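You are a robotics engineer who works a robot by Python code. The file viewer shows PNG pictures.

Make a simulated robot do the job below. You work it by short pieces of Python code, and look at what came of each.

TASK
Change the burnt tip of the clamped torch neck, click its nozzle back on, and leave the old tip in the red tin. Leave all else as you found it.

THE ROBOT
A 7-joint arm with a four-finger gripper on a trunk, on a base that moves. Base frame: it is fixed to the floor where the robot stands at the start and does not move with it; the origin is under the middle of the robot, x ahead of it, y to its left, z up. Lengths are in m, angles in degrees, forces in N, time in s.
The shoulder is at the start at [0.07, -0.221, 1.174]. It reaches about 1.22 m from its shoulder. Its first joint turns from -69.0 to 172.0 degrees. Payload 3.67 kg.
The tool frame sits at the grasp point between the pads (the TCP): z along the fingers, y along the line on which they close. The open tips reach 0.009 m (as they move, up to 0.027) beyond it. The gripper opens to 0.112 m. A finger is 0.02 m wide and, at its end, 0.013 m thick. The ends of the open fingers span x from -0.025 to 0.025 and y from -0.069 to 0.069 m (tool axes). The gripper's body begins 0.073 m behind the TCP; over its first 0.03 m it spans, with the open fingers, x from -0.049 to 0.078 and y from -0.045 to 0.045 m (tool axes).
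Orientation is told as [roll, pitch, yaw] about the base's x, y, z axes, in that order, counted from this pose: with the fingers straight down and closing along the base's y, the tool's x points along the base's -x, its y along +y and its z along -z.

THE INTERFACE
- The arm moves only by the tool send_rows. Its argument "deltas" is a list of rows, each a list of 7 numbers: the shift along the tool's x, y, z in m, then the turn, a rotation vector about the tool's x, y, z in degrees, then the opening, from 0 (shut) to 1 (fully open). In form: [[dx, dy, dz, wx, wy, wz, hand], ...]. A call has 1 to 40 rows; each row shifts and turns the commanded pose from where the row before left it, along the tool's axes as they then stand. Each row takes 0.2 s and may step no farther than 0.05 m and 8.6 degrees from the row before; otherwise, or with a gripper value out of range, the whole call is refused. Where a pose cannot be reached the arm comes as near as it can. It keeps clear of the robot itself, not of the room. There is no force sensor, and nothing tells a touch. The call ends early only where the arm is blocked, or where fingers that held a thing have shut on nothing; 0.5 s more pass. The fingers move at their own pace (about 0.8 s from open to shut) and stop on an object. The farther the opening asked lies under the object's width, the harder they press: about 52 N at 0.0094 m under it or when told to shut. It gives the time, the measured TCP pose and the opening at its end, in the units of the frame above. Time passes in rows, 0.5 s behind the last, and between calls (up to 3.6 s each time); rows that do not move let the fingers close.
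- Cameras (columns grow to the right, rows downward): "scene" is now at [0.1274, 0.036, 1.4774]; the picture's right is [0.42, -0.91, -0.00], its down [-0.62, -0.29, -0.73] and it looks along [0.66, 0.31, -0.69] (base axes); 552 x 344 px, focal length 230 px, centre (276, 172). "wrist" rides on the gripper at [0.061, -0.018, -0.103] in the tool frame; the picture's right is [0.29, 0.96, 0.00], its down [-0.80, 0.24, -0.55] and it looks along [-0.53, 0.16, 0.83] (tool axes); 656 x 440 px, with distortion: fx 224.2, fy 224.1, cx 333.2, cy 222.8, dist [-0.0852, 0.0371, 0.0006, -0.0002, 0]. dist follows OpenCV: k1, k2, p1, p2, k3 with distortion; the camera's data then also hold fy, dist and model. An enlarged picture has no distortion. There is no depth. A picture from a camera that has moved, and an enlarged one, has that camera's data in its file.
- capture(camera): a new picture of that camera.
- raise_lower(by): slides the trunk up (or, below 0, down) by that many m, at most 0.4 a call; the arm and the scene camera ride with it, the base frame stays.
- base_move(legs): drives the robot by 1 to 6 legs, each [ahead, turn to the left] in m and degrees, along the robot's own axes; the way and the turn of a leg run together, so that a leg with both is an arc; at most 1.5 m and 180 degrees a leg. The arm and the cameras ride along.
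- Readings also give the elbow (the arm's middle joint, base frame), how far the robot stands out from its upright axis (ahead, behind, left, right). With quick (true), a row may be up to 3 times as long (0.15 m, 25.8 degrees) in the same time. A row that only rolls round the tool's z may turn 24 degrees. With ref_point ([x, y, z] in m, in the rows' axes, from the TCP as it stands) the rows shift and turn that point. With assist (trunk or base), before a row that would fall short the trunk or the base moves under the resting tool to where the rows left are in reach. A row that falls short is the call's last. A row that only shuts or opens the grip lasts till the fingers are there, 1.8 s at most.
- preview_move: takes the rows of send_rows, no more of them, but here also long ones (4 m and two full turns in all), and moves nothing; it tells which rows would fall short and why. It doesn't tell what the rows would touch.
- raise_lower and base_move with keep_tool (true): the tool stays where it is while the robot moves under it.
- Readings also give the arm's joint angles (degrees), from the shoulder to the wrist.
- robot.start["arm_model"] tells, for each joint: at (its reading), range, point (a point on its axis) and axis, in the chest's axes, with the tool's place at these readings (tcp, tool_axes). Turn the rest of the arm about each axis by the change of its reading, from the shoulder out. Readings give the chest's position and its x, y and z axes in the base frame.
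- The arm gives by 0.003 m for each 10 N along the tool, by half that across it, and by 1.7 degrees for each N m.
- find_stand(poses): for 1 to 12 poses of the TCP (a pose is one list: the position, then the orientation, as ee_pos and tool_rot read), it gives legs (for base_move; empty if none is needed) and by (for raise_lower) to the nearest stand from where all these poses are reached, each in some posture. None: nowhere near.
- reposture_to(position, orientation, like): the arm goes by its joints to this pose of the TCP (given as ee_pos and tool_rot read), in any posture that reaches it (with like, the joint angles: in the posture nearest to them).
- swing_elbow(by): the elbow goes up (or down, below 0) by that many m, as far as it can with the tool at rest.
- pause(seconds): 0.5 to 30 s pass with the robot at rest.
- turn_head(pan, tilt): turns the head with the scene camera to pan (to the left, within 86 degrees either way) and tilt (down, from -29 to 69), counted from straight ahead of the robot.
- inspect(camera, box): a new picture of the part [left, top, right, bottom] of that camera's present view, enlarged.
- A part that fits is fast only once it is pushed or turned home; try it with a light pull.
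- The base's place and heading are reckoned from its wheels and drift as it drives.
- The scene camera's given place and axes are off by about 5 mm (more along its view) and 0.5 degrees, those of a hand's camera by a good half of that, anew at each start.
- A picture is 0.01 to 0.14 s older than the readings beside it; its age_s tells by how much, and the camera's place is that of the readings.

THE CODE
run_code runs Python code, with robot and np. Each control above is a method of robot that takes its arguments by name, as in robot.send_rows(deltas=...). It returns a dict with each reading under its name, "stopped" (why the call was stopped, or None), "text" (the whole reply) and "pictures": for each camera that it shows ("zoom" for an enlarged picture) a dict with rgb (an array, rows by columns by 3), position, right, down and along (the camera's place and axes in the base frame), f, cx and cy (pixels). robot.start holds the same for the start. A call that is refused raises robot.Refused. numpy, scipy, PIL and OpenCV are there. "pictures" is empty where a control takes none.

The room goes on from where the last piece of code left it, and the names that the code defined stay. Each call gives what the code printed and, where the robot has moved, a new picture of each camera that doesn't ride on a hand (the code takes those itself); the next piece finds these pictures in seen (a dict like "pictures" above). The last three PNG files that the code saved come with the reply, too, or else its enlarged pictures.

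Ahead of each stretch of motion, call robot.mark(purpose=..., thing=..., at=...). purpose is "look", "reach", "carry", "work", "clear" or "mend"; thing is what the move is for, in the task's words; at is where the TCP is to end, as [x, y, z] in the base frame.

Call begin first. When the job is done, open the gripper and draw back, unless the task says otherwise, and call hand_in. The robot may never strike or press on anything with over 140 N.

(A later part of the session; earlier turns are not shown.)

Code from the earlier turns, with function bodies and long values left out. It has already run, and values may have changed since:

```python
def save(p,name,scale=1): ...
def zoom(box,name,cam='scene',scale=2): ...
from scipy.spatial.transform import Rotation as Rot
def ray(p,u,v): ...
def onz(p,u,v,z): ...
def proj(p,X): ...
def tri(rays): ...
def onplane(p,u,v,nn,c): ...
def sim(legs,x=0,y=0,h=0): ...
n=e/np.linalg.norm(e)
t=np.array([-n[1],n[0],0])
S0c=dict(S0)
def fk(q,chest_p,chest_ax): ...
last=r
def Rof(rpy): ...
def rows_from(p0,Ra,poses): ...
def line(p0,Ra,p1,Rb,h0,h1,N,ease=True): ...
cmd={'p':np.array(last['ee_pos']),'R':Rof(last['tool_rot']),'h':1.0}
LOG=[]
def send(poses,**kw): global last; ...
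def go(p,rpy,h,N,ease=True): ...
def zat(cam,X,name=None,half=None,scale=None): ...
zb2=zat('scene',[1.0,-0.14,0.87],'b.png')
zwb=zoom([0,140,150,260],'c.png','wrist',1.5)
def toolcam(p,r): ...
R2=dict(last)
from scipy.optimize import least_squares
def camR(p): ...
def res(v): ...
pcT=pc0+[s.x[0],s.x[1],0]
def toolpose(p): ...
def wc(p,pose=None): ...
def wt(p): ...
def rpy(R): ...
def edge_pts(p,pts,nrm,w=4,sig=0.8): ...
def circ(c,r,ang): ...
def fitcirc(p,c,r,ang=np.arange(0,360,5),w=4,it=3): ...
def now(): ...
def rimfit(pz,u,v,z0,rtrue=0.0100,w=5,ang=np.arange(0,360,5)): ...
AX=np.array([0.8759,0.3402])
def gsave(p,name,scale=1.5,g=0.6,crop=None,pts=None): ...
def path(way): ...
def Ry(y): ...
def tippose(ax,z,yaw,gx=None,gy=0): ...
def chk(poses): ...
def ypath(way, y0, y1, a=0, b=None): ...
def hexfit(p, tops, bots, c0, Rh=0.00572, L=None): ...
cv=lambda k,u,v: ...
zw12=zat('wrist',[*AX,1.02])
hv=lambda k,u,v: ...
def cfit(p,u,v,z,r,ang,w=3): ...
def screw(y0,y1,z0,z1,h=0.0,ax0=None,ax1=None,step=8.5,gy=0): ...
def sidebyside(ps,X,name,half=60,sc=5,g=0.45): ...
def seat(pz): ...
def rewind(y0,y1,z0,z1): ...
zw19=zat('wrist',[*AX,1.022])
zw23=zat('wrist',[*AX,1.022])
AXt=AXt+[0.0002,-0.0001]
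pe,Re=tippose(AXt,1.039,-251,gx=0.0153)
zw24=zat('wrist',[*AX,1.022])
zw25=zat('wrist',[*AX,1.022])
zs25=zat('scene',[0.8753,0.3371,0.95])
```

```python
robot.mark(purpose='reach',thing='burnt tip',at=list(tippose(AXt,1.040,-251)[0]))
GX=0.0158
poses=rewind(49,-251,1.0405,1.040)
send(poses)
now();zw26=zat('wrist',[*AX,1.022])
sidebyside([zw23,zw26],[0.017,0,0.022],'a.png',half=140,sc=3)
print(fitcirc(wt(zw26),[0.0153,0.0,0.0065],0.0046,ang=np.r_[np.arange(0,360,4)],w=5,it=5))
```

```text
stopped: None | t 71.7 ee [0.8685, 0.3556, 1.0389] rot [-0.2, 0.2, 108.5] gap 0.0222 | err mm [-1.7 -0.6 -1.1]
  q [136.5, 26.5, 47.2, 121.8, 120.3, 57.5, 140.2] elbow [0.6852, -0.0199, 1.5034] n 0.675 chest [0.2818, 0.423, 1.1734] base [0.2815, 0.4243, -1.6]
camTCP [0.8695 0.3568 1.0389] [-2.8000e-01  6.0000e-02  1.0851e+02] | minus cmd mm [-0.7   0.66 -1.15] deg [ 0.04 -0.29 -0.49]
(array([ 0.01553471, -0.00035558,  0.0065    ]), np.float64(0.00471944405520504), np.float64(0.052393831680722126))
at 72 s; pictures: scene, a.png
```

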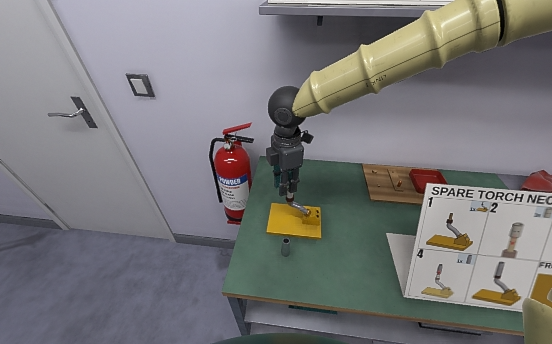

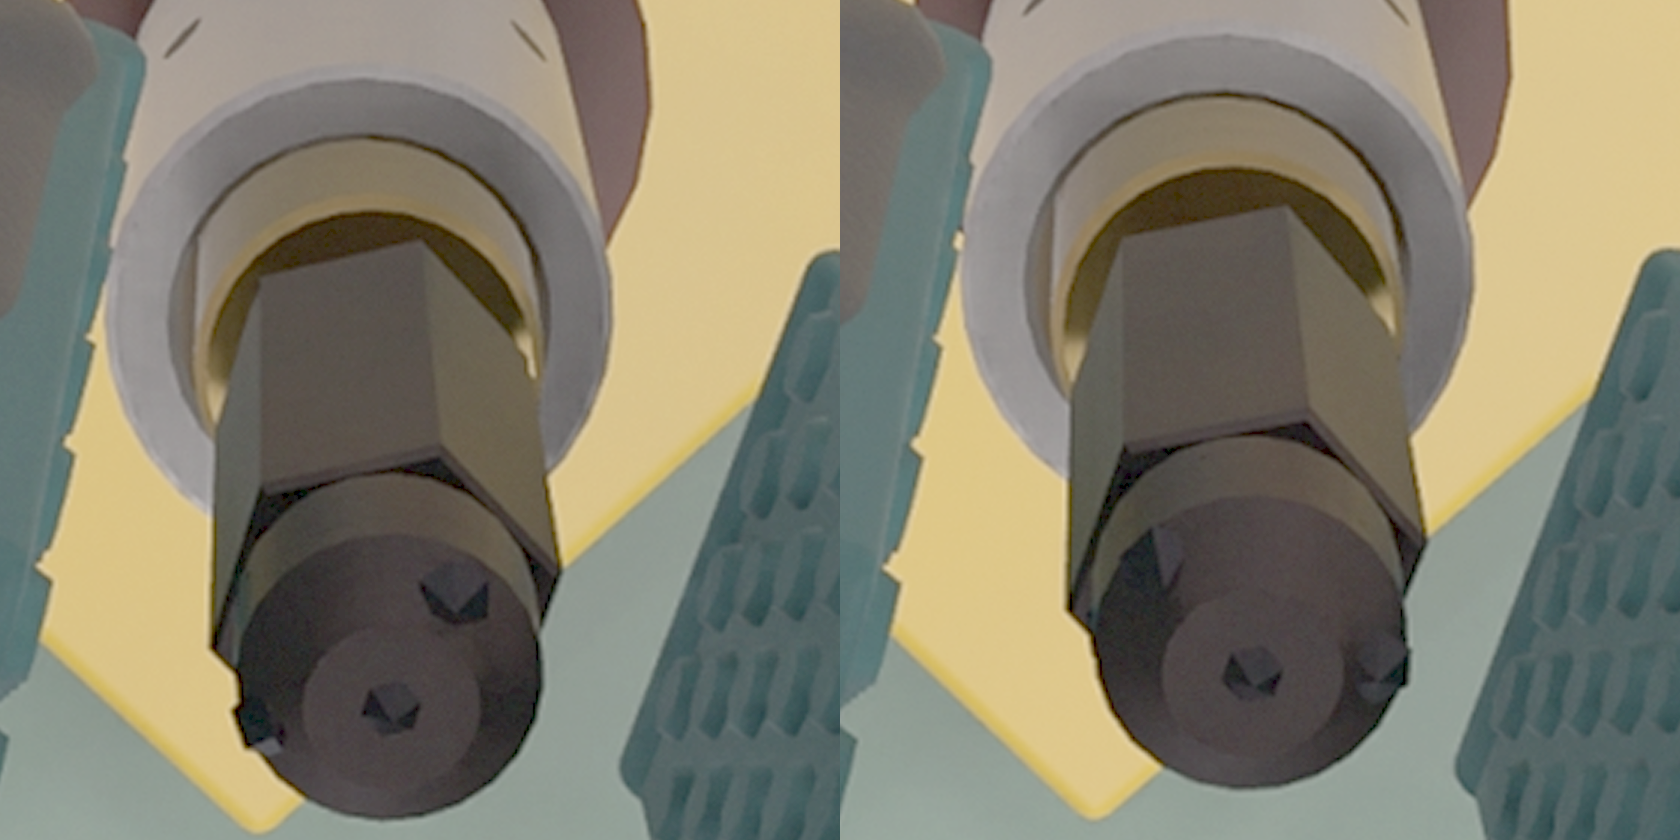

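```python
GX=0.0158
pe,Re=tippose(AXt,1.040,-251)
robot.mark(purpose='work',thing='burnt tip',at=list(tippose(AXt,1.0437,-55.5)[0]))
send([(pe,Re,0.0)]+screw(-251,-225.5,1.040,1.0430)+screw(-225.5,-55.5,1.0430,1.0437))
now();zw27=zat('wrist',[*AX,1.022])
sidebyside([zw26,zw27],[0.017,0,0.022],'a.png',half=140,sc=3)
```

```text
stopped: None | t 77.2 ee [0.883, 0.3275, 1.0399] rot [-0.2, -0.6, -55.9] gap 0.0112 | err mm [-1.3 -0.7 -3.8]
  q [117.7, 39.1, 68.8, 120.8, 106.6, 77.5, -49.9] elbow [0.7175, -0.1127, 1.3597] n 0.726 chest [0.2822, 0.4227, 1.173] base [0.2815, 0.4243, -1.6]
camTCP [0.8827 0.3283 1.0386] [ -0.2   -0.68 -56.  ] | minus cmd mm [-1.67  0.13 -5.13] deg [-0.67 -0.21 -0.5 ]
at 77 s; pictures: scene, a.png
```

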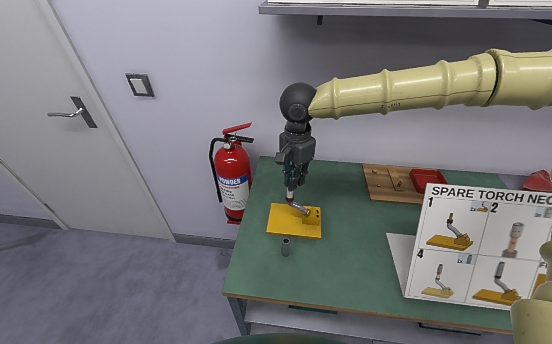

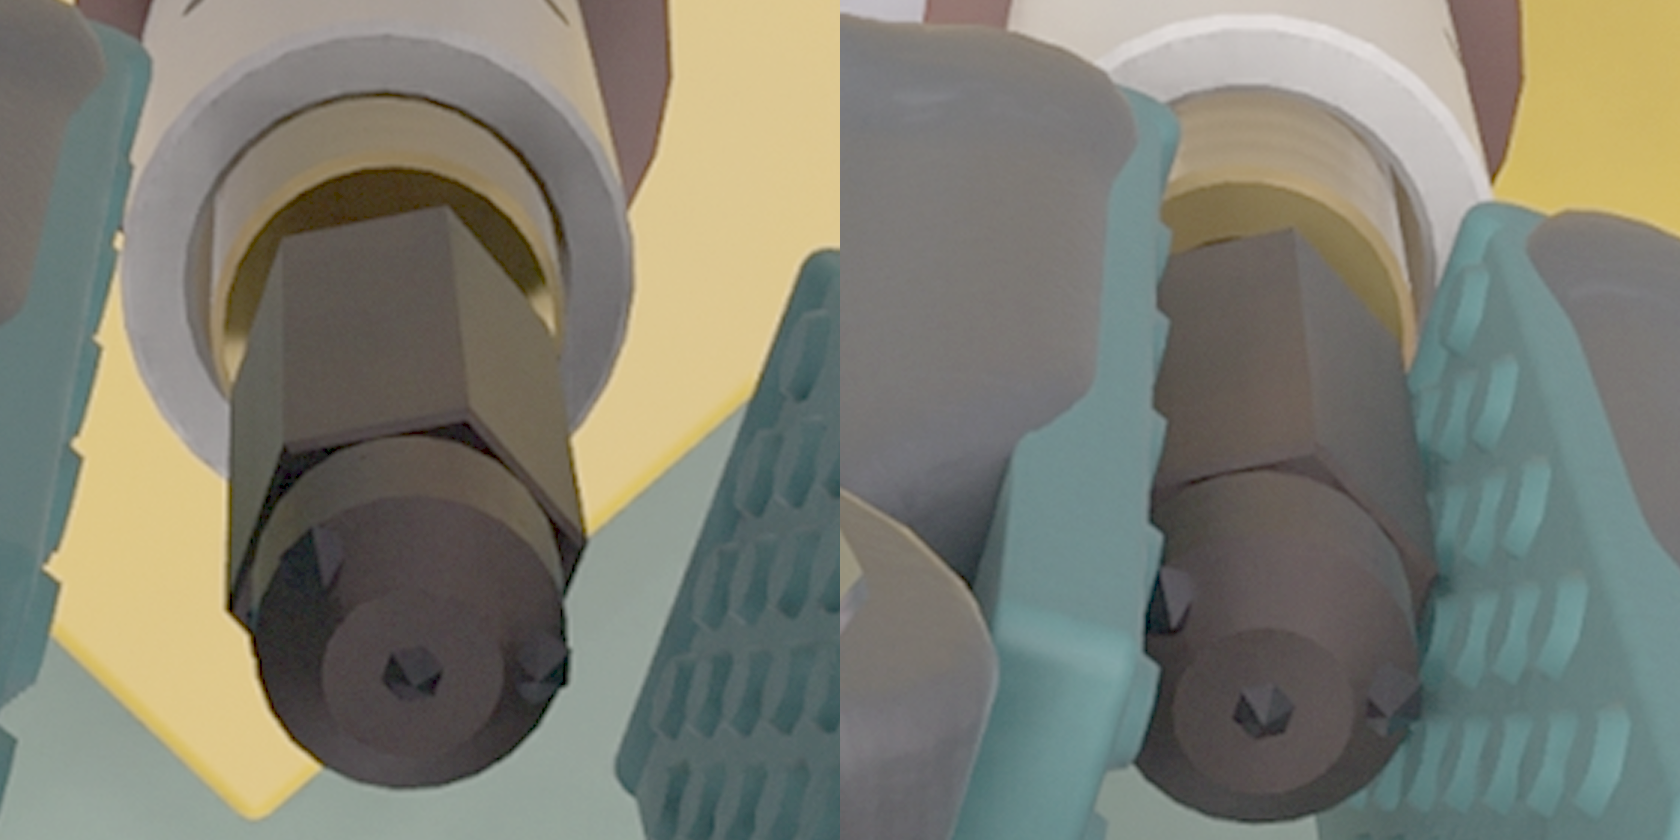

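```python
GX=0.0153
robot.mark(purpose='work',thing='burnt tip',at=list(tippose(AXt,1.0437,49)[0]))
send(screw(-55.5,49,1.0437,1.0437))
now();zw28=zat('wrist',[*AX,1.022])
sidebyside([zw27,zw28],[0.017,0,0.022],'a.png',half=140,sc=3)
```

```text
stopped: None | t 80.2 ee [0.8854, 0.3537, 1.0394] rot [-0.4, -0.4, 48.7] gap 0.0112 | err mm [-0.   0.9 -4.3]
  q [110.3, 38.2, 77.5, 120.0, 103.5, 82.4, -151.1] elbow [0.7466, -0.1059, 1.314] n 0.753 chest [0.2834, 0.424, 1.1733] base [0.2815, 0.4243, -1.6]
camTCP [0.8851 0.3534 1.0386] [-0.43 -0.41 48.65] | minus cmd mm [-0.37  0.62 -5.09] deg [ 0.03 -0.59 -0.35]
at 80 s; pictures: scene, a.png
```

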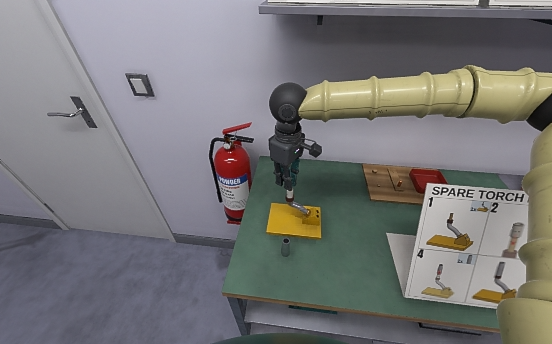

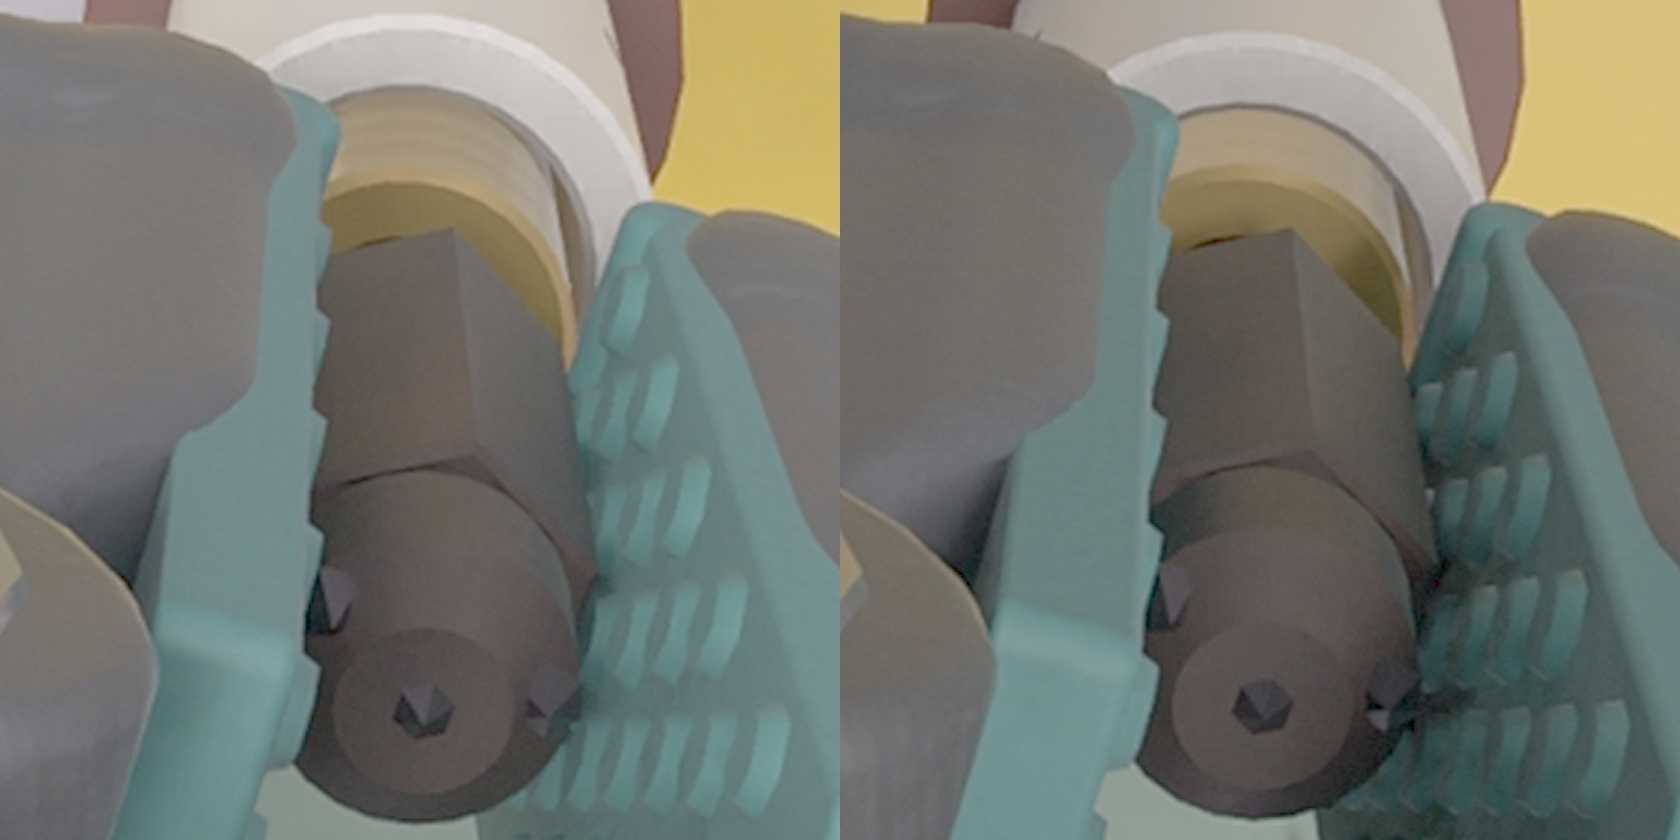

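```python
print(last['text'])
robot.mark(purpose='reach',thing='burnt tip',at=list(tippose(AXt,1.042,-251)[0]))
GX=0.0158
poses=rewind(49,-251,1.0413,1.042)
send(poses)
now();zw29=zat('wrist',[*AX,1.022])
sidebyside([zw26,zw29],[0.017,0,0.022],'a.png',half=140,sc=3)
def nose(pz,c0=[0.0153,0.0,0.0065],ang=np.arange(0,360,4),w=5):
    c,r,sd=fitcirc(wt(pz),c0,0.0046,ang=ang,w=w,it=6);return np.round((pcT+(c-pcT)*0.004615/r)*1000,2),round(sd,3)
print([nose(z) for z in (zw12,zw19,zw26,zw29)],nose(zw23,[0.0145,0,0.0065]))
```

```text
clock: 80.2
ee_pos: [0.8854, 0.3537, 1.0394]
tool_rot: [-0.4, -0.4, 48.7]
finger_gap: 0.0112
joint angles: [110.3, 38.2, 77.5, 120.0, 103.5, 82.4, -151.1]
elbow: [0.7466, -0.1059, 1.314]
joints allow a turn about the tool's z of: [360.0, -20.0]
trunk travel left (down, up): [-0.622, 0.218]
robot x, y, heading: [0.2815, 0.4243, -1.6]
stands out: [0.653, 0.28, 0.3, 0.6]
chest position: [0.2834, 0.424, 1.1733]
chest axes: [[0.9996, -0.0288, -0.0007], [0.0288, 0.9996, 0.0002], [0.0007, -0.0003, 1.0]]
head pan, tilt: [-2.9, 41.9]
stopped: None | t 84.2 ee [0.8691, 0.3559, 1.0407] rot [-0.1, 0.2, 108.4] gap 0.0223 | err mm [-1.1 -0.3 -1.3]
  q [137.9, 25.6, 46.0, 121.7, 121.8, 56.5, 139.2] elbow [0.6813, -0.0111, 1.5092] n 0.67 chest [0.2824, 0.423, 1.1731] base [0.2815, 0.4243, -1.6]
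camTCP [0.8684 0.3565 1.0408] [ -0.32   0.13 108.49] | minus cmd mm [-1.89  0.38 -1.23] deg [-0.02 -0.34 -0.51]
[(array([15.5 ,  0.22,  6.19]), np.float64(0.064)), (array([16.18, -0.41,  6.23]), np.float64(0.059)), (array([16.5 , -0.74,  4.09]), np.float64(0.053)), (array([15.32, -0.17,  8.2 ]), np.float64(0.118))] (array([14.5 , -0.72,  5.97]), np.float64(0.044))
at 84 s; pictures: scene, a.png
```

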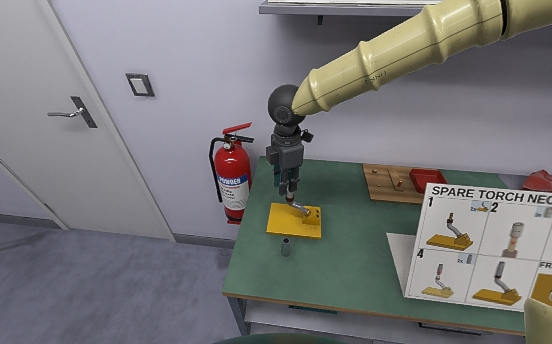

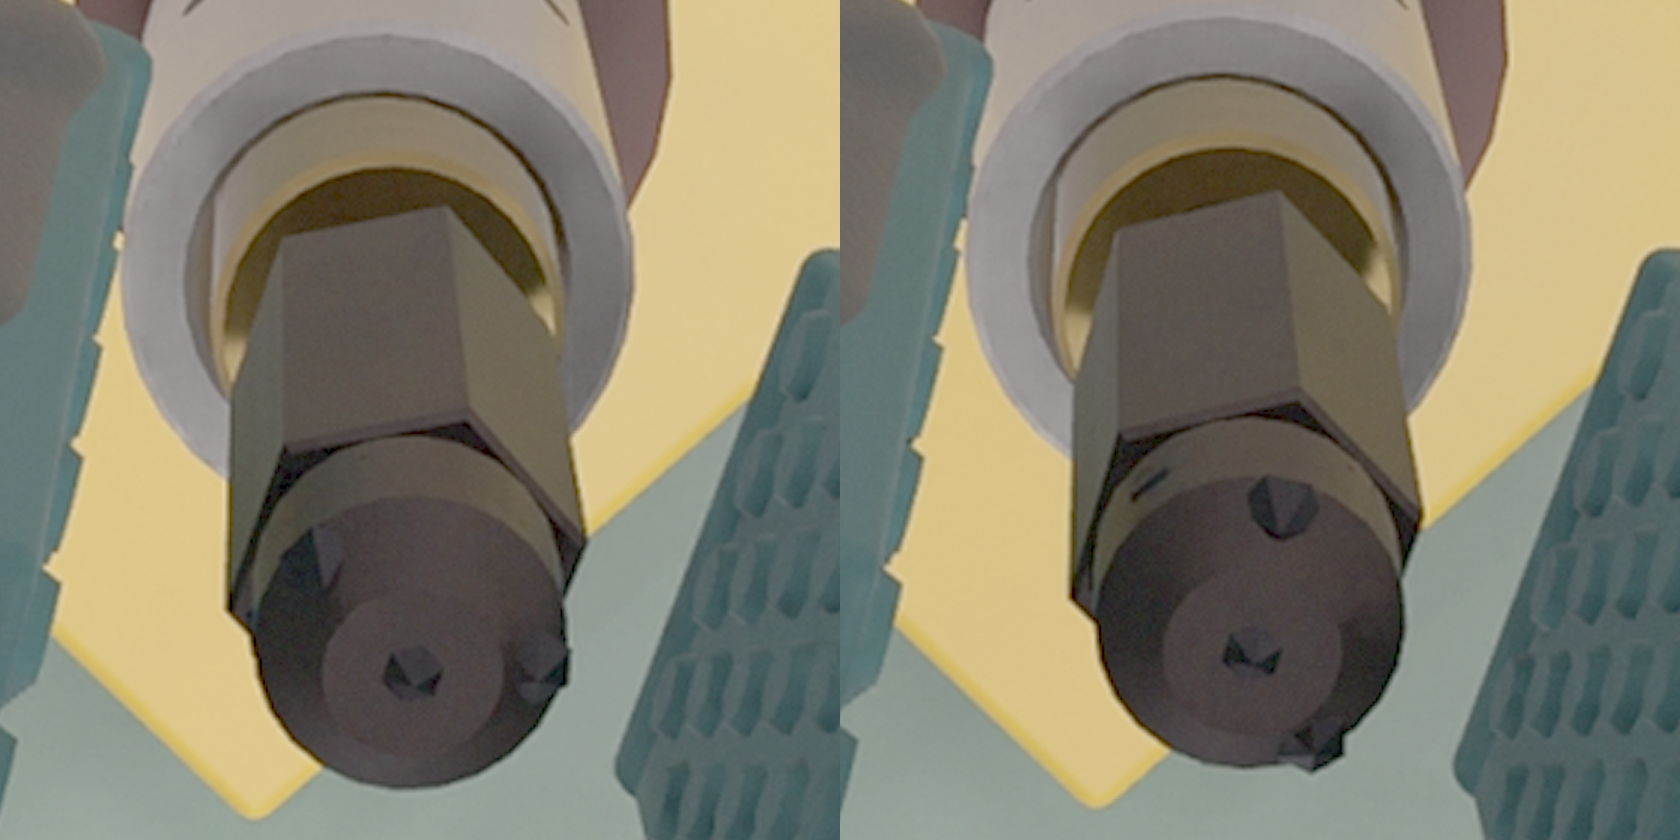

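```python
def curvefit(p,fn,x0,w0=4,it=5,sc=1e-4,prior=None):
    # fn(x) -> (points Nx3, tangent points Nx3); edge based fit
    x=np.array(x0,float)
    for k in range(it):
        A,B=fn(x);P=proj(p,A);Tn=proj(p,B)-P;N=np.stack([Tn[:,1],-Tn[:,0]],1);N/=np.linalg.norm(N,axis=1)[:,None]
        E,st=edge_pts(p,P,N,w0 if k==0 else 1.75)
        def f(v):
            d=((proj(p,fn(v)[0])-E)*N).sum(1)
            return d if prior is None else np.r_[d,prior(v)]
        s=least_squares(f,x,loss='soft_l1',f_scale=0.3,x_scale=sc);x=s.x
    return x,float(np.median(np.abs(s.fun)))
def arc(c,r,ang): return circ(c,r,ang),circ(c,r,ang+1)
def hexe(c,phi,ks,Rh=0.00566,s0=0.15,s1=0.85):
    A=[];B=[]
    for k in ks:
        a,b=circ(c,Rh,np.array([phi+60.*k,phi+60.*k+60]))
        for s in np.linspace(s0,s1,12): A.append(a+(b-a)*s);B.append(a+(b-a)*(s+.02))
    return np.array(A),np.array(B)
def sb2px(pz,X,u,v,half=140,sc=3):
    u0,v0=proj(wt(pz),X);k=pz['f']/1311.2;return u0-half*k+u*k/sc,v0-half*k+v*k/sc
def rise(pz,rimtop,corner,zh=0.032,ang=np.arange(-75,40,3),ks=(-1,0),X=[0.017,0,0.022],s0=0.15):
    p=wt(pz)
    c=onz(p,*sb2px(pz,X,*rimtop),zh)-0.00577*np.array([np.cos(np.radians(-17)),np.sin(np.radians(-17)),0])
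    x,e1=curvefit(p,lambda v:arc([v[0],v[1],zh],0.00577,ang),c[:2],w0=2.5)
    h=tri([ray(p,*sb2px(pz,X,*corner)),(np.array([x[0]+0.00566,x[1],0]),np.array([0,0,1.]))])[0]
    y,e2=curvefit(p,lambda v:hexe([x[0],x[1]+v[2],v[0]],v[1]*1e4,ks,s0=s0),[h[2],0,0],w0=2.5)
    return np.round(x*1000,2),'rise',round((zh-y[0])*1000,2),'phi',round(y[1]*1e4,1),'dy',round(y[2]*1000,2),round(e1,2),round(e2,2)
u0,v0=sb2px(zw12,[0.017,0,0.022],0,0);k=zw12['f']/1311.2/3
print(rise(zw12,((485/1.5-u0)/k,(179/1.5-v0)/k),((510/1.5-u0)/k,(185/1.5-v0)/k)))
print(rise(zw19,(392,176),(440,197)));print(rise(zw23,(372,211),(420,240)));print(rise(zw26,(392,168),(445,206)));print(rise(zw29,(392,148),(440,191)))
print([(round(l[1]['clock']),round((l[1]['ee_pos'][2]-l[0]['p'][2])*1000,1)) for l in LOG])
```

```text
(array([15.34,  0.2 ]), 'rise', np.float64(0.54), 'phi', np.float64(0.3), 'dy', np.float64(0.02), 0.02, 0.0)
(array([16.13, -0.49]), 'rise', np.float64(1.35), 'phi', np.float64(-1.4), 'dy', np.float64(-0.01), 0.03, 0.0)
(array([14.76, -0.83]), 'rise', np.float64(2.17), 'phi', np.float64(-0.1), 'dy', np.float64(-0.0), 0.01, 0.01)
(array([16.39, -0.66]), 'rise', np.float64(3.02), 'phi', np.float64(2.1), 'dy', np.float64(-0.01), 0.0, 0.02)
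(array([17.01, -0.88]), 'rise', np.float64(3.74), 'phi', np.float64(-0.6), 'dy', np.float64(-0.03), 0.24, 0.09)
[(12, np.float64(0.1)), (14, np.float64(1.5)), (15, np.float64(0.6)), (16, np.float64(-1.3)), (18, np.float64(-0.3)), (21, np.float64(1.6)), (22, np.float64(0.0)), (24, np.float64(-0.2)), (30, np.float64(1.5)), (31, np.float64(2.0)), (32, np.float64(1.8)), (34, np.float64(2.6)), (35, np.float64(-1.4)), (36, np.float64(-2.8)), (39, np.float64(-1.2)), (42, np.float64(-1.6)), (46, np.float64(0.2)), (48, np.float64(-2.0)), (51, np.float64(-1.4)), (55, np.float64(-0.8)), (59, np.float64(0.8)), (63, np.float64(-4.6)), (68, np.float64(-2.9)), (72, np.float64(-1.1)), (77, np.float64(-3.8)), (80, np.float64(-4.3)), (84, np.float64(-1.3))]
at 84 s; pictures: none, as the robot has not moved
```

```python
for rt in [(385,148),(380,149),(388,150)]: print(rise(zw29,rt,(440,191)),rise(zw29,rt,(440,191),ang=np.arange(-65,30,3)))
```

```text
(array([17.01, -0.88]), 'rise', np.float64(3.74), 'phi', np.float64(-0.6), 'dy', np.float64(-0.03), 0.01, 0.09) (array([17.01, -0.88]), 'rise', np.float64(3.77), 'phi', np.float64(-0.6), 'dy', np.float64(-0.03), 0.01, 0.07)
(array([17.01, -0.88]), 'rise', np.float64(3.74), 'phi', np.float64(-0.6), 'dy', np.float64(-0.03), 0.01, 0.08) (array([17.01, -0.88]), 'rise', np.float64(3.77), 'phi', np.float64(-0.6), 'dy', np.float64(-0.03), 0.01, 0.07)
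(array([17.01, -0.88]), 'rise', np.float64(3.74), 'phi', np.float64(-0.6), 'dy', np.float64(-0.03), 0.01, 0.09) (array([17.01, -0.88]), 'rise', np.float64(3.77), 'phi', np.float64(-0.5), 'dy', np.float64(-0.03), 0.01, 0.08)
at 84 s; pictures: none, as the robot has not moved
```

```python
GX=0.0160
pe,Re=tippose(AXt,1.042,-251,gx=0.0158)
robot.mark(purpose='work',thing='burnt tip',at=list(tippose(AXt,1.0465,-175)[0]))
send([(pe,Re,0.0)]+screw(-251,-225.5,1.042,1.046)+screw(-225.5,-191,1.046,1.0465,step=8.59)[:])
now();zw30=zat('wrist',[*AX,1.026])
sidebyside([zw29,zw30],[0.017,0,0.022],'a.png',half=140,sc=3)
zs30=zat('scene',[0.8753,0.3371,1.01]);gsave(zs30,'c.png',4,crop=(180,40,380,280))
```

```text
stopped: None | t 86.6 ee [0.8594, 0.3435, 1.0412] rot [0.1, -0.2, 168.4] gap 0.0113 | err mm [-0.3 -0.8 -5.3]
  q [130.7, 32.7, 54.8, 123.4, 114.6, 64.9, 84.3] elbow [0.6954, -0.068, 1.4525] n 0.695 chest [0.2834, 0.4233, 1.1739] base [0.2815, 0.4243, -1.6]
camTCP [0.8576 0.3446 1.0399] [ 5.0000e-02 -1.5000e-01  1.6854e+02] | minus cmd mm [-2.09  0.33 -6.62] deg [-0.02  0.16 -0.46]
at 87 s; pictures: scene, a.png, c.png
```

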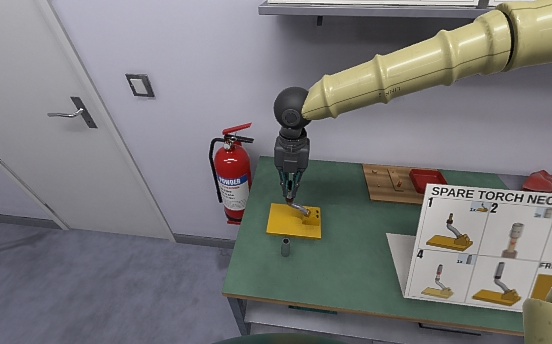

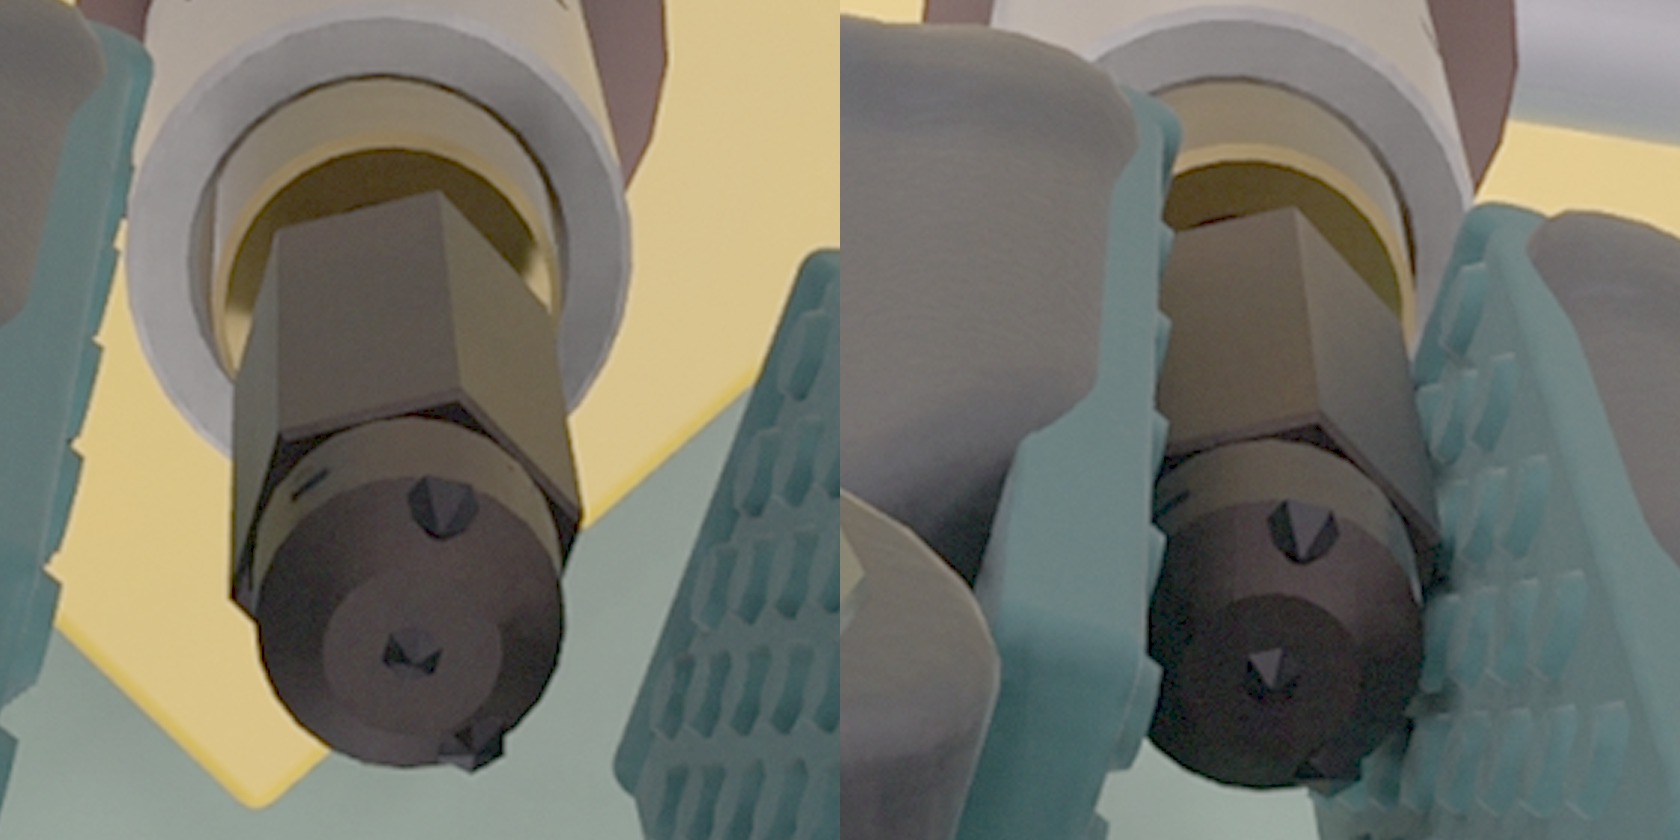

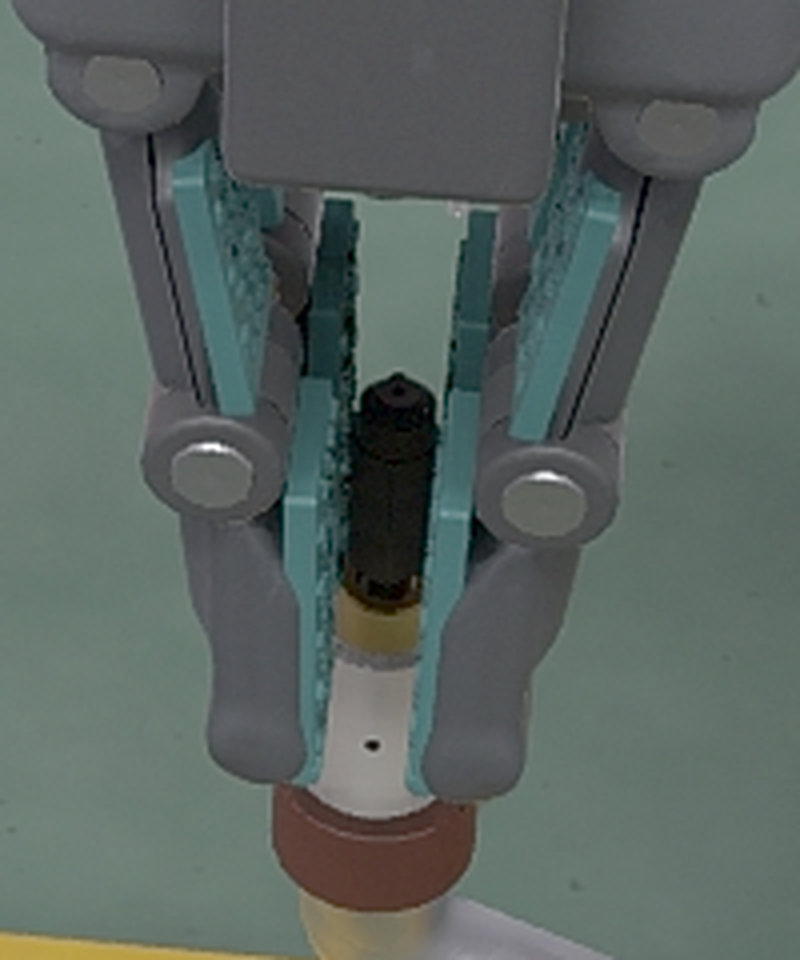

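```python
GX=0.0158
robot.mark(purpose='work',thing='burnt tip',at=list(tippose(AXt,1.0465,49)[0]))
send(screw(-191,49,1.0465,1.0465))
now();zw31=zat('wrist',[*AX,1.026])
sidebyside([zw30,zw31],[0.017,0,0.022],'a.png',half=140,sc=3)
```

```text
stopped: None | t 92.9 ee [0.8852, 0.3534, 1.0451] rot [-0.3, 0.0, 48.5] gap 0.0113 | err mm [-0.6  0.2 -1.4]
  q [110.5, 38.0, 77.8, 119.6, 104.2, 83.0, -151.2] elbow [0.7441, -0.0999, 1.3162] n 0.749 chest [0.2817, 0.4234, 1.1742] base [0.2815, 0.4243, -1.6]
camTCP [0.8853 0.3518 1.0448] [-0.32  0.09 48.52] | minus cmd mm [-0.5  -1.37 -1.7 ] deg [-0.28 -0.18 -0.48]
at 93 s; pictures: scene, a.png
```

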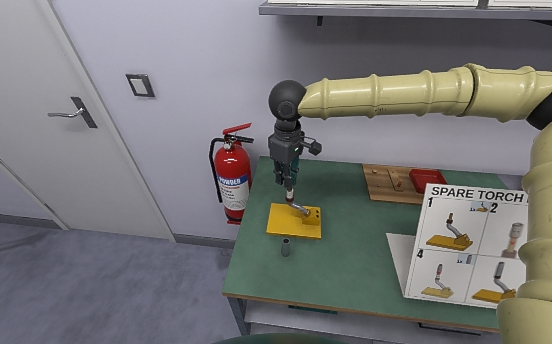

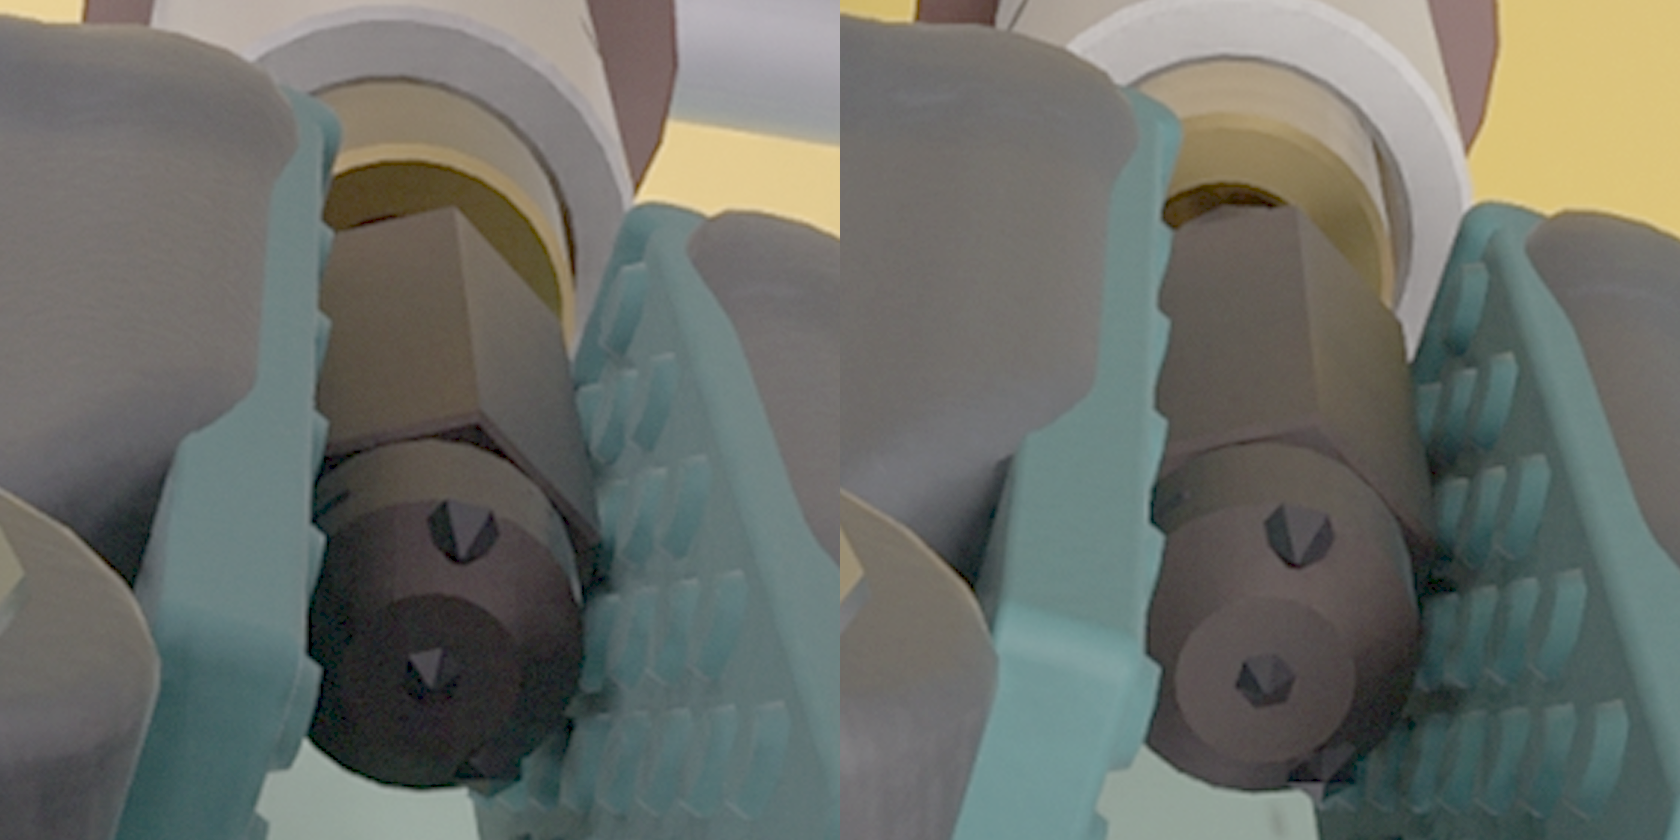

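```python
B=onz(zb2,545/2,265/2,0.855);print('tin base far-left',B,tri([ray(zb2,564/2,203/2),(B,np.array([0,0,1.]))]))
for z in (0.882,):
    L=onz(zb2,610/2,305/2,z);Rr=onz(zb2,968/2,300/2,z);F=onz(zb2,740/2,200/2,z);Nn=onz(zb2,720/2,429/2,z)
    print('t',L@t,Rr@t,'n',F@n,Nn@n);TIN=n*(F@n+Nn@n)/2+t*(L@t+Rr@t)/2;print(TIN)
print('card corner',tri([ray(zb2,752/2,364/2),ray(S0c,901/2.5,310/2.5)]))
# new tip's hexagon
for pz,pts in ((zb2,[(180+u/12,155+v/12) for u,v in [(208,492),(232,562),(345,612),(428,585)]]),(zwb,[(110+u/7,125+v/7) for u,v in [(660,144),(780,208),(815,288)]])):
    Q=np.array([onz(pz,u,v,0.863) for u,v in pts]);d=np.diff(Q,axis=0);print(np.round(np.degrees(np.arctan2(d[:,1],d[:,0]))%60,1),np.round(np.linalg.norm(d,axis=1),4))
CP=np.array([0.2835,0.4237,1.1735]);CA=[[0.9996,-0.0285,0],[0.0285,0.9996,0],[0,0,1.0]]
def simik(q,poses,Wt=np.ones(7)):
    q=np.array(q,float);out=[]
    for p,R,h in poses:
        for it in range(3):
            P,T,Rm=fk(q,CP,CA);J=np.zeros((6,7))
            for j in range(7):
                q2=q.copy();q2[j]+=0.01;_,T2,R2_=fk(q2,CP,CA);J[:3,j]=(T2-T)/0.01;J[3:,j]=Rot.from_matrix(R2_@Rm.T).as_rotvec()/0.01
            e=np.r_[np.array(p)-T,Rot.from_matrix(R@Rm.T).as_rotvec()]
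            q+=Wt*(np.linalg.pinv(J*Wt)@e)
        out.append((q.copy(),fk(q,CP,CA)[0]))
    return out
o=simik([116.9,3.1,81.5,110.5,113.5,75.0,-77.8],line([0.7611,0.661,1.072],Ry(-1.7),[0.877,0.336,1.08],Ry(-11),1,1,11));print(np.round(o[-1][0],1),o[-1][1][3],'was',R2['joint angles'],R2['elbow'])
def room(o):
    best=[9,9]
    for q,P in o:
        pts=np.r_[np.linspace(P[1],P[3],15),np.linspace(P[3],P[4],5),np.linspace(P[4],P[5],12)]
        nn,tt,zz_=pts@n,pts@t,pts[:,2]
        dc=np.sqrt((nn-0.76)**2+(zz_-1.105)**2+np.maximum(0,tt-0.19)**2).min()
        ds=np.sqrt(np.maximum(0,0.87-nn)**2+np.maximum(0,1.40-zz_)**2).min()
        best=[min(best[0],dc),min(best[1],ds)]
    print('axis to card top %.3f, to shelf %.3f'%tuple(best),'end q',np.round(o[-1][0]),'elbow',np.round(o[-1][1][3],3))
pt,_=tippose(TIN,0.915,-25)
poses=ypath([(cmd['p']+[0,0,0.022],0,3),([0.93,0.1,1.05],0,7),([pt[0]-0.005,pt[1]+0.01,0.99],0,8),(pt,0,4)],49,-25,3,18)
room(simik(last['joint angles'],poses));chk(poses)
```

```text
tin base far-left [ 1.05148943 -0.17154652  0.855     ] (array([ 1.05268749, -0.17024502,  0.88068304]), [0.0017689697232366008, 0.0017689697232366895])
t 0.046817871015994064 -0.06590578586293054 n 1.0733036011773487 0.9632373526159658
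[ 0.99583045 -0.21280874  0.        ]
card corner (array([0.76997974, 0.03599456, 1.10339334]), [0.000307191844783109, 0.0003071918447833327])
[47.1 46.2 46.4] [0.0052 0.0057 0.0055]
[51.6 48.8] [0.0059 0.0054]
[118.   39.5  73.4 120.4 109.5  81.2 -94.4] [ 0.71711599 -0.11388831  1.36310862] was [118.3, 39.6, 73.0, 120.3, 109.8, 80.6, -94.9] [0.7166, -0.1124, 1.362]
axis to card top 0.082, to shelf 0.114 end q [ 105.   70.   65.   85.   96.   80. -143.] elbow [ 0.539 -0.282  1.214]
22 rows; max step 0.0516 5.3 every row is in reach
at 93 s; pictures: scene
```

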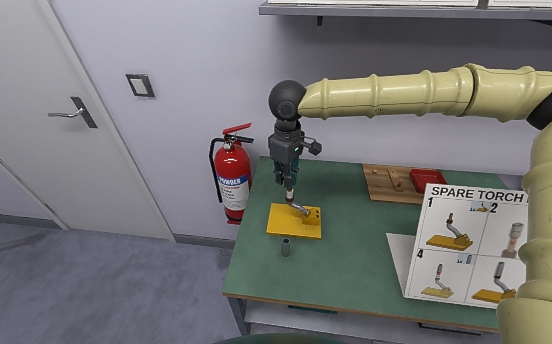

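```python
def swing(q,dz):
    q=np.array(q,float);P,T,R=fk(q,CP,CA);z=P[3,2]+dz
    def f(v):
        P2,T2,R2_=fk(v,CP,CA);return np.r_[T2-T,Rot.from_matrix(R2_@R.T).as_rotvec(),P2[3,2]-z]
    return least_squares(f,q).x
NT=np.array([0.987,-0.090])
for dz in (0.10,0.15):
  for yw in (-12.5,-72.5):
    q=swing(last['joint angles'],dz)
    pt,_=tippose(TIN,0.905,yw)
    poses=ypath([(cmd['p']+[0,0,0.022],0,3),([0.93,0.1,1.05],0,8),([pt[0]-0.005,pt[1]+0.01,0.99],0,9),(pt,0,4)],49,yw,3,20)
    o=simik(q,poses);print(dz,yw,np.round(q));room(o)
    pn,Rn2=tippose(NT,0.895,yw);o=simik(o[-1][0],line(pt,Rn2,pn,Rn2,0,0,5));room(o)
    pb,Rb=tippose(AXt,1.055,49);o=simik(o[-1][0],line(pn+[0,0,0.1],Rn2,pb,Rb,0,0,15));room(o)
```

```text
0.1 -12.5 [ 125.   34.   61.  120.  112.   70. -155.]
axis to card top 0.115, to shelf 0.105 end q [ 120.   65.   42.   85.  105.   71. -157.] elbow [ 0.555 -0.267  1.272]
axis to card top 0.115, to shelf 0.195 end q [ 121.   61.   42.   97.  103.   68. -142.] elbow [ 0.581 -0.251  1.288]
axis to card top 0.176, to shelf 0.105 end q [ 125.   34.   61.  119.  113.   71. -157.] elbow [ 0.715 -0.074  1.42 ]
0.1 -72.5 [ 125.   34.   61.  120.  112.   70. -155.]
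axis to card top 0.122, to shelf 0.103 end q [125.  64.  34.  86. 107.  69. -98.] elbow [ 0.549 -0.266  1.29 ]
axis to card top 0.122, to shelf 0.187 end q [126.  60.  34.  97. 105.  65. -84.] elbow [ 0.574 -0.249  1.309]
axis to card top 0.183, to shelf 0.105 end q [ 125.   34.   62.  119.  113.   71. -157.] elbow [ 0.716 -0.074  1.42 ]
0.15 -12.5 [ 132.   30.   53.  120.  117.   63. -159.]
axis to card top 0.139, to shelf 0.097 end q [ 127.   61.   29.   85.  111.   66. -159.] elbow [ 0.569 -0.25   1.313]
axis to card top 0.139, to shelf 0.164 end q [ 128.   56.   29.   97.  109.   61. -145.] elbow [ 0.596 -0.228  1.336]
axis to card top 0.200, to shelf 0.100 end q [ 132.   30.   53.  119.  118.   64. -160.] elbow [ 0.699 -0.047  1.469]
0.15 -72.5 [ 132.   30.   53.  120.  117.   63. -159.]
axis to card top 0.153, to shelf 0.092 end q [ 133.   57.   19.   86.  117.   61. -102.] elbow [ 0.572 -0.238  1.345]
axis to card top 0.153, to shelf 0.145 end q [133.  52.  19.  97. 115.  56. -88.] elbow [ 0.599 -0.209  1.374]
axis to card top 0.204, to shelf 0.098 end q [ 132.   30.   54.  119.  118.   65. -160.] elbow [ 0.699 -0.048  1.467]
at 93 s; pictures: none, as the robot has not moved
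```

```python
YW=-72.5
pt,Rt=tippose(TIN+t*0.005,0.901,YW)
robot.mark(purpose='carry',thing='old tip',at=list(pt))
go(cmd['p']+[0,0,0.018],cmd['R'],0,2)
now();zw32=zat('wrist',[*AX,1.026]);gsave(zw32,'a.png',g=0.5)
zs32=zat('scene',[0.8753,0.3371,1.01]);gsave(zs32,'b.png',4,crop=(180,40,380,280))
r=robot.swing_elbow(by=0.15);print(r['text']);last=r
poses=ypath([([0.93,0.12,1.05],0,8),([pt[0]-0.002,pt[1]+0.004,0.965],0,11)],49,YW,0,19)
room(simik(last['joint angles'],poses));chk(poses)
```

```text
stopped: None | t 93.7 ee [0.8856, 0.3542, 1.0635] rot [-0.3, -0.1, 48.5] gap 0.0113 | err mm [-0.2  1.  -1. ]
  q [111.7, 38.0, 78.5, 119.0, 105.8, 83.9, -151.7] elbow [0.7444, -0.102, 1.3261] n 0.75 chest [0.2817, 0.4235, 1.1742] base [0.2815, 0.4243, -1.6]
camTCP [0.8862 0.355  1.0623] [-2.700e-01  4.000e-02  4.867e+01] | minus cmd mm [ 0.44  1.83 -2.23] deg [-0.21 -0.18 -0.33]
clock: 95.2
ee_pos: [0.8858, 0.3547, 1.063]
tool_rot: [-0.3, -0.1, 48.5]
finger_gap: 0.0113
joint angles: [132.3, 30.4, 54.2, 118.9, 118.3, 65.4, -159.5]
elbow: [0.6963, -0.0505, 1.4711]
trunk travel left (down, up): [-0.622, 0.218]
robot x, y, heading: [0.2815, 0.4243, -1.6]
stands out: [0.662, 0.28, 0.3, 0.551]
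chest position: [0.2815, 0.4238, 1.1734]
chest axes: [[0.9996, -0.0286, 0.0003], [0.0286, 0.9996, -0.0003], [-0.0003, 0.0003, 1.0]]
head pan, tilt: [-2.9, 41.9]
axis to card top 0.184, to shelf 0.092 end q [ 138.   58.   20.   87.  117.   67. -101.] elbow [ 0.552 -0.24   1.363]
19 rows; max step 0.043 6.8 every row is in reach
at 95 s; pictures: scene, a.png, b.png
```

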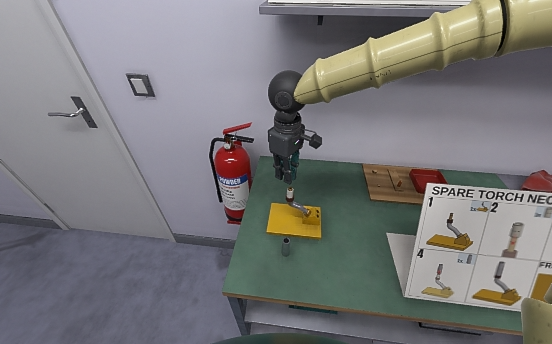

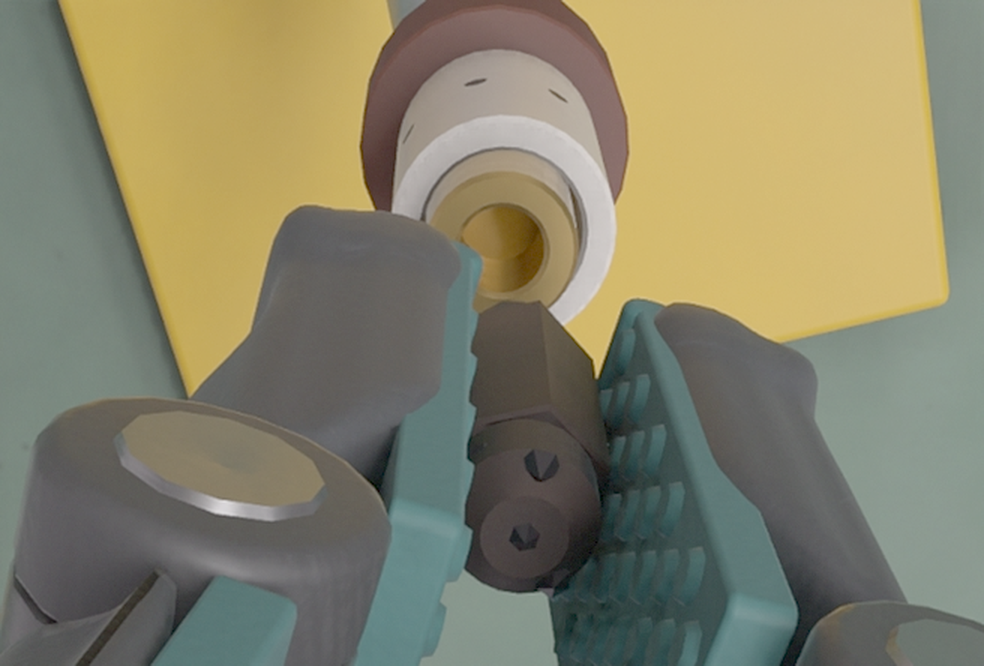

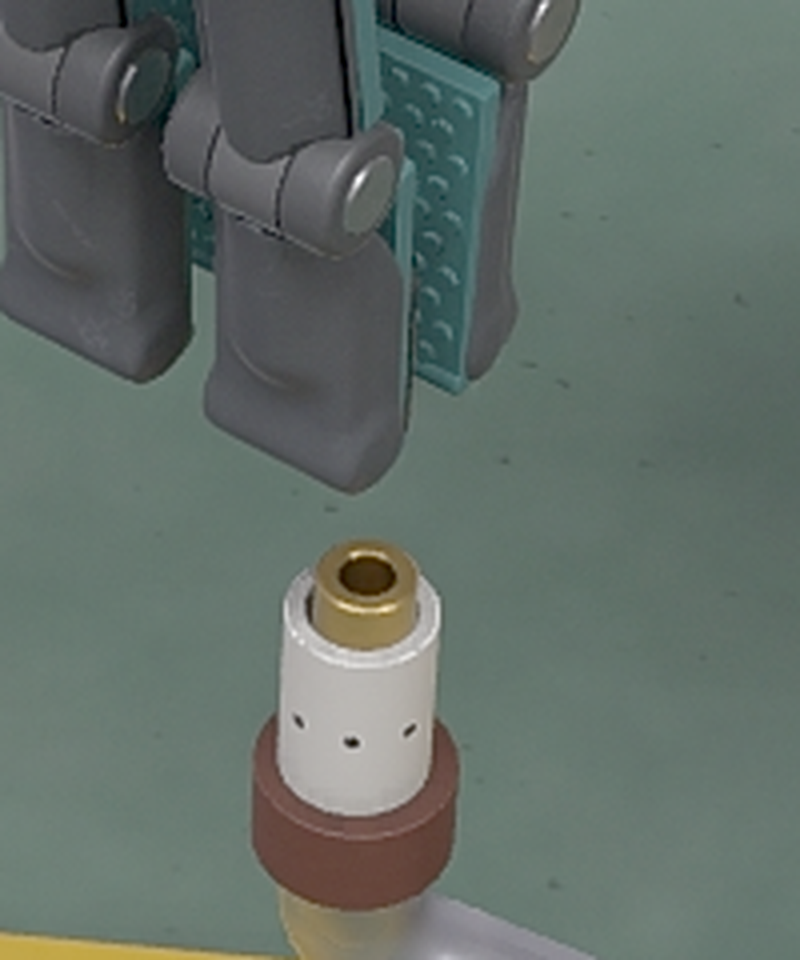

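```python
send(poses)
T,R,W12=now();gsave(W12,'a.png')
zs33=zat('scene',[1.0,-0.15,0.89]);gsave(zs33,'b.png',2)
zw33=zat('wrist',[*NT,0.88]);gsave(zw33,'c.png',g=0.7)
```

```text
stopped: None | t 99.5 ee [0.9956, -0.2199, 0.9654] rot [0.3, -0.1, -72.7] gap 0.0113 | err mm [-4.  -0.9  0.4]
  q [138.6, 58.3, 19.4, 87.7, 116.3, 66.5, -100.1] elbow [0.5492, -0.2436, 1.3611] n 0.587 chest [0.284, 0.4235, 1.1732] base [0.2815, 0.4243, -1.6]
camTCP [ 0.9943 -0.2206  0.9658] [  0.15  -0.25 -72.73] | minus cmd mm [-5.27 -1.61  0.81] deg [-0.19 -0.22 -0.23]
at 99 s; pictures: scene, a.png, b.png, c.png
```

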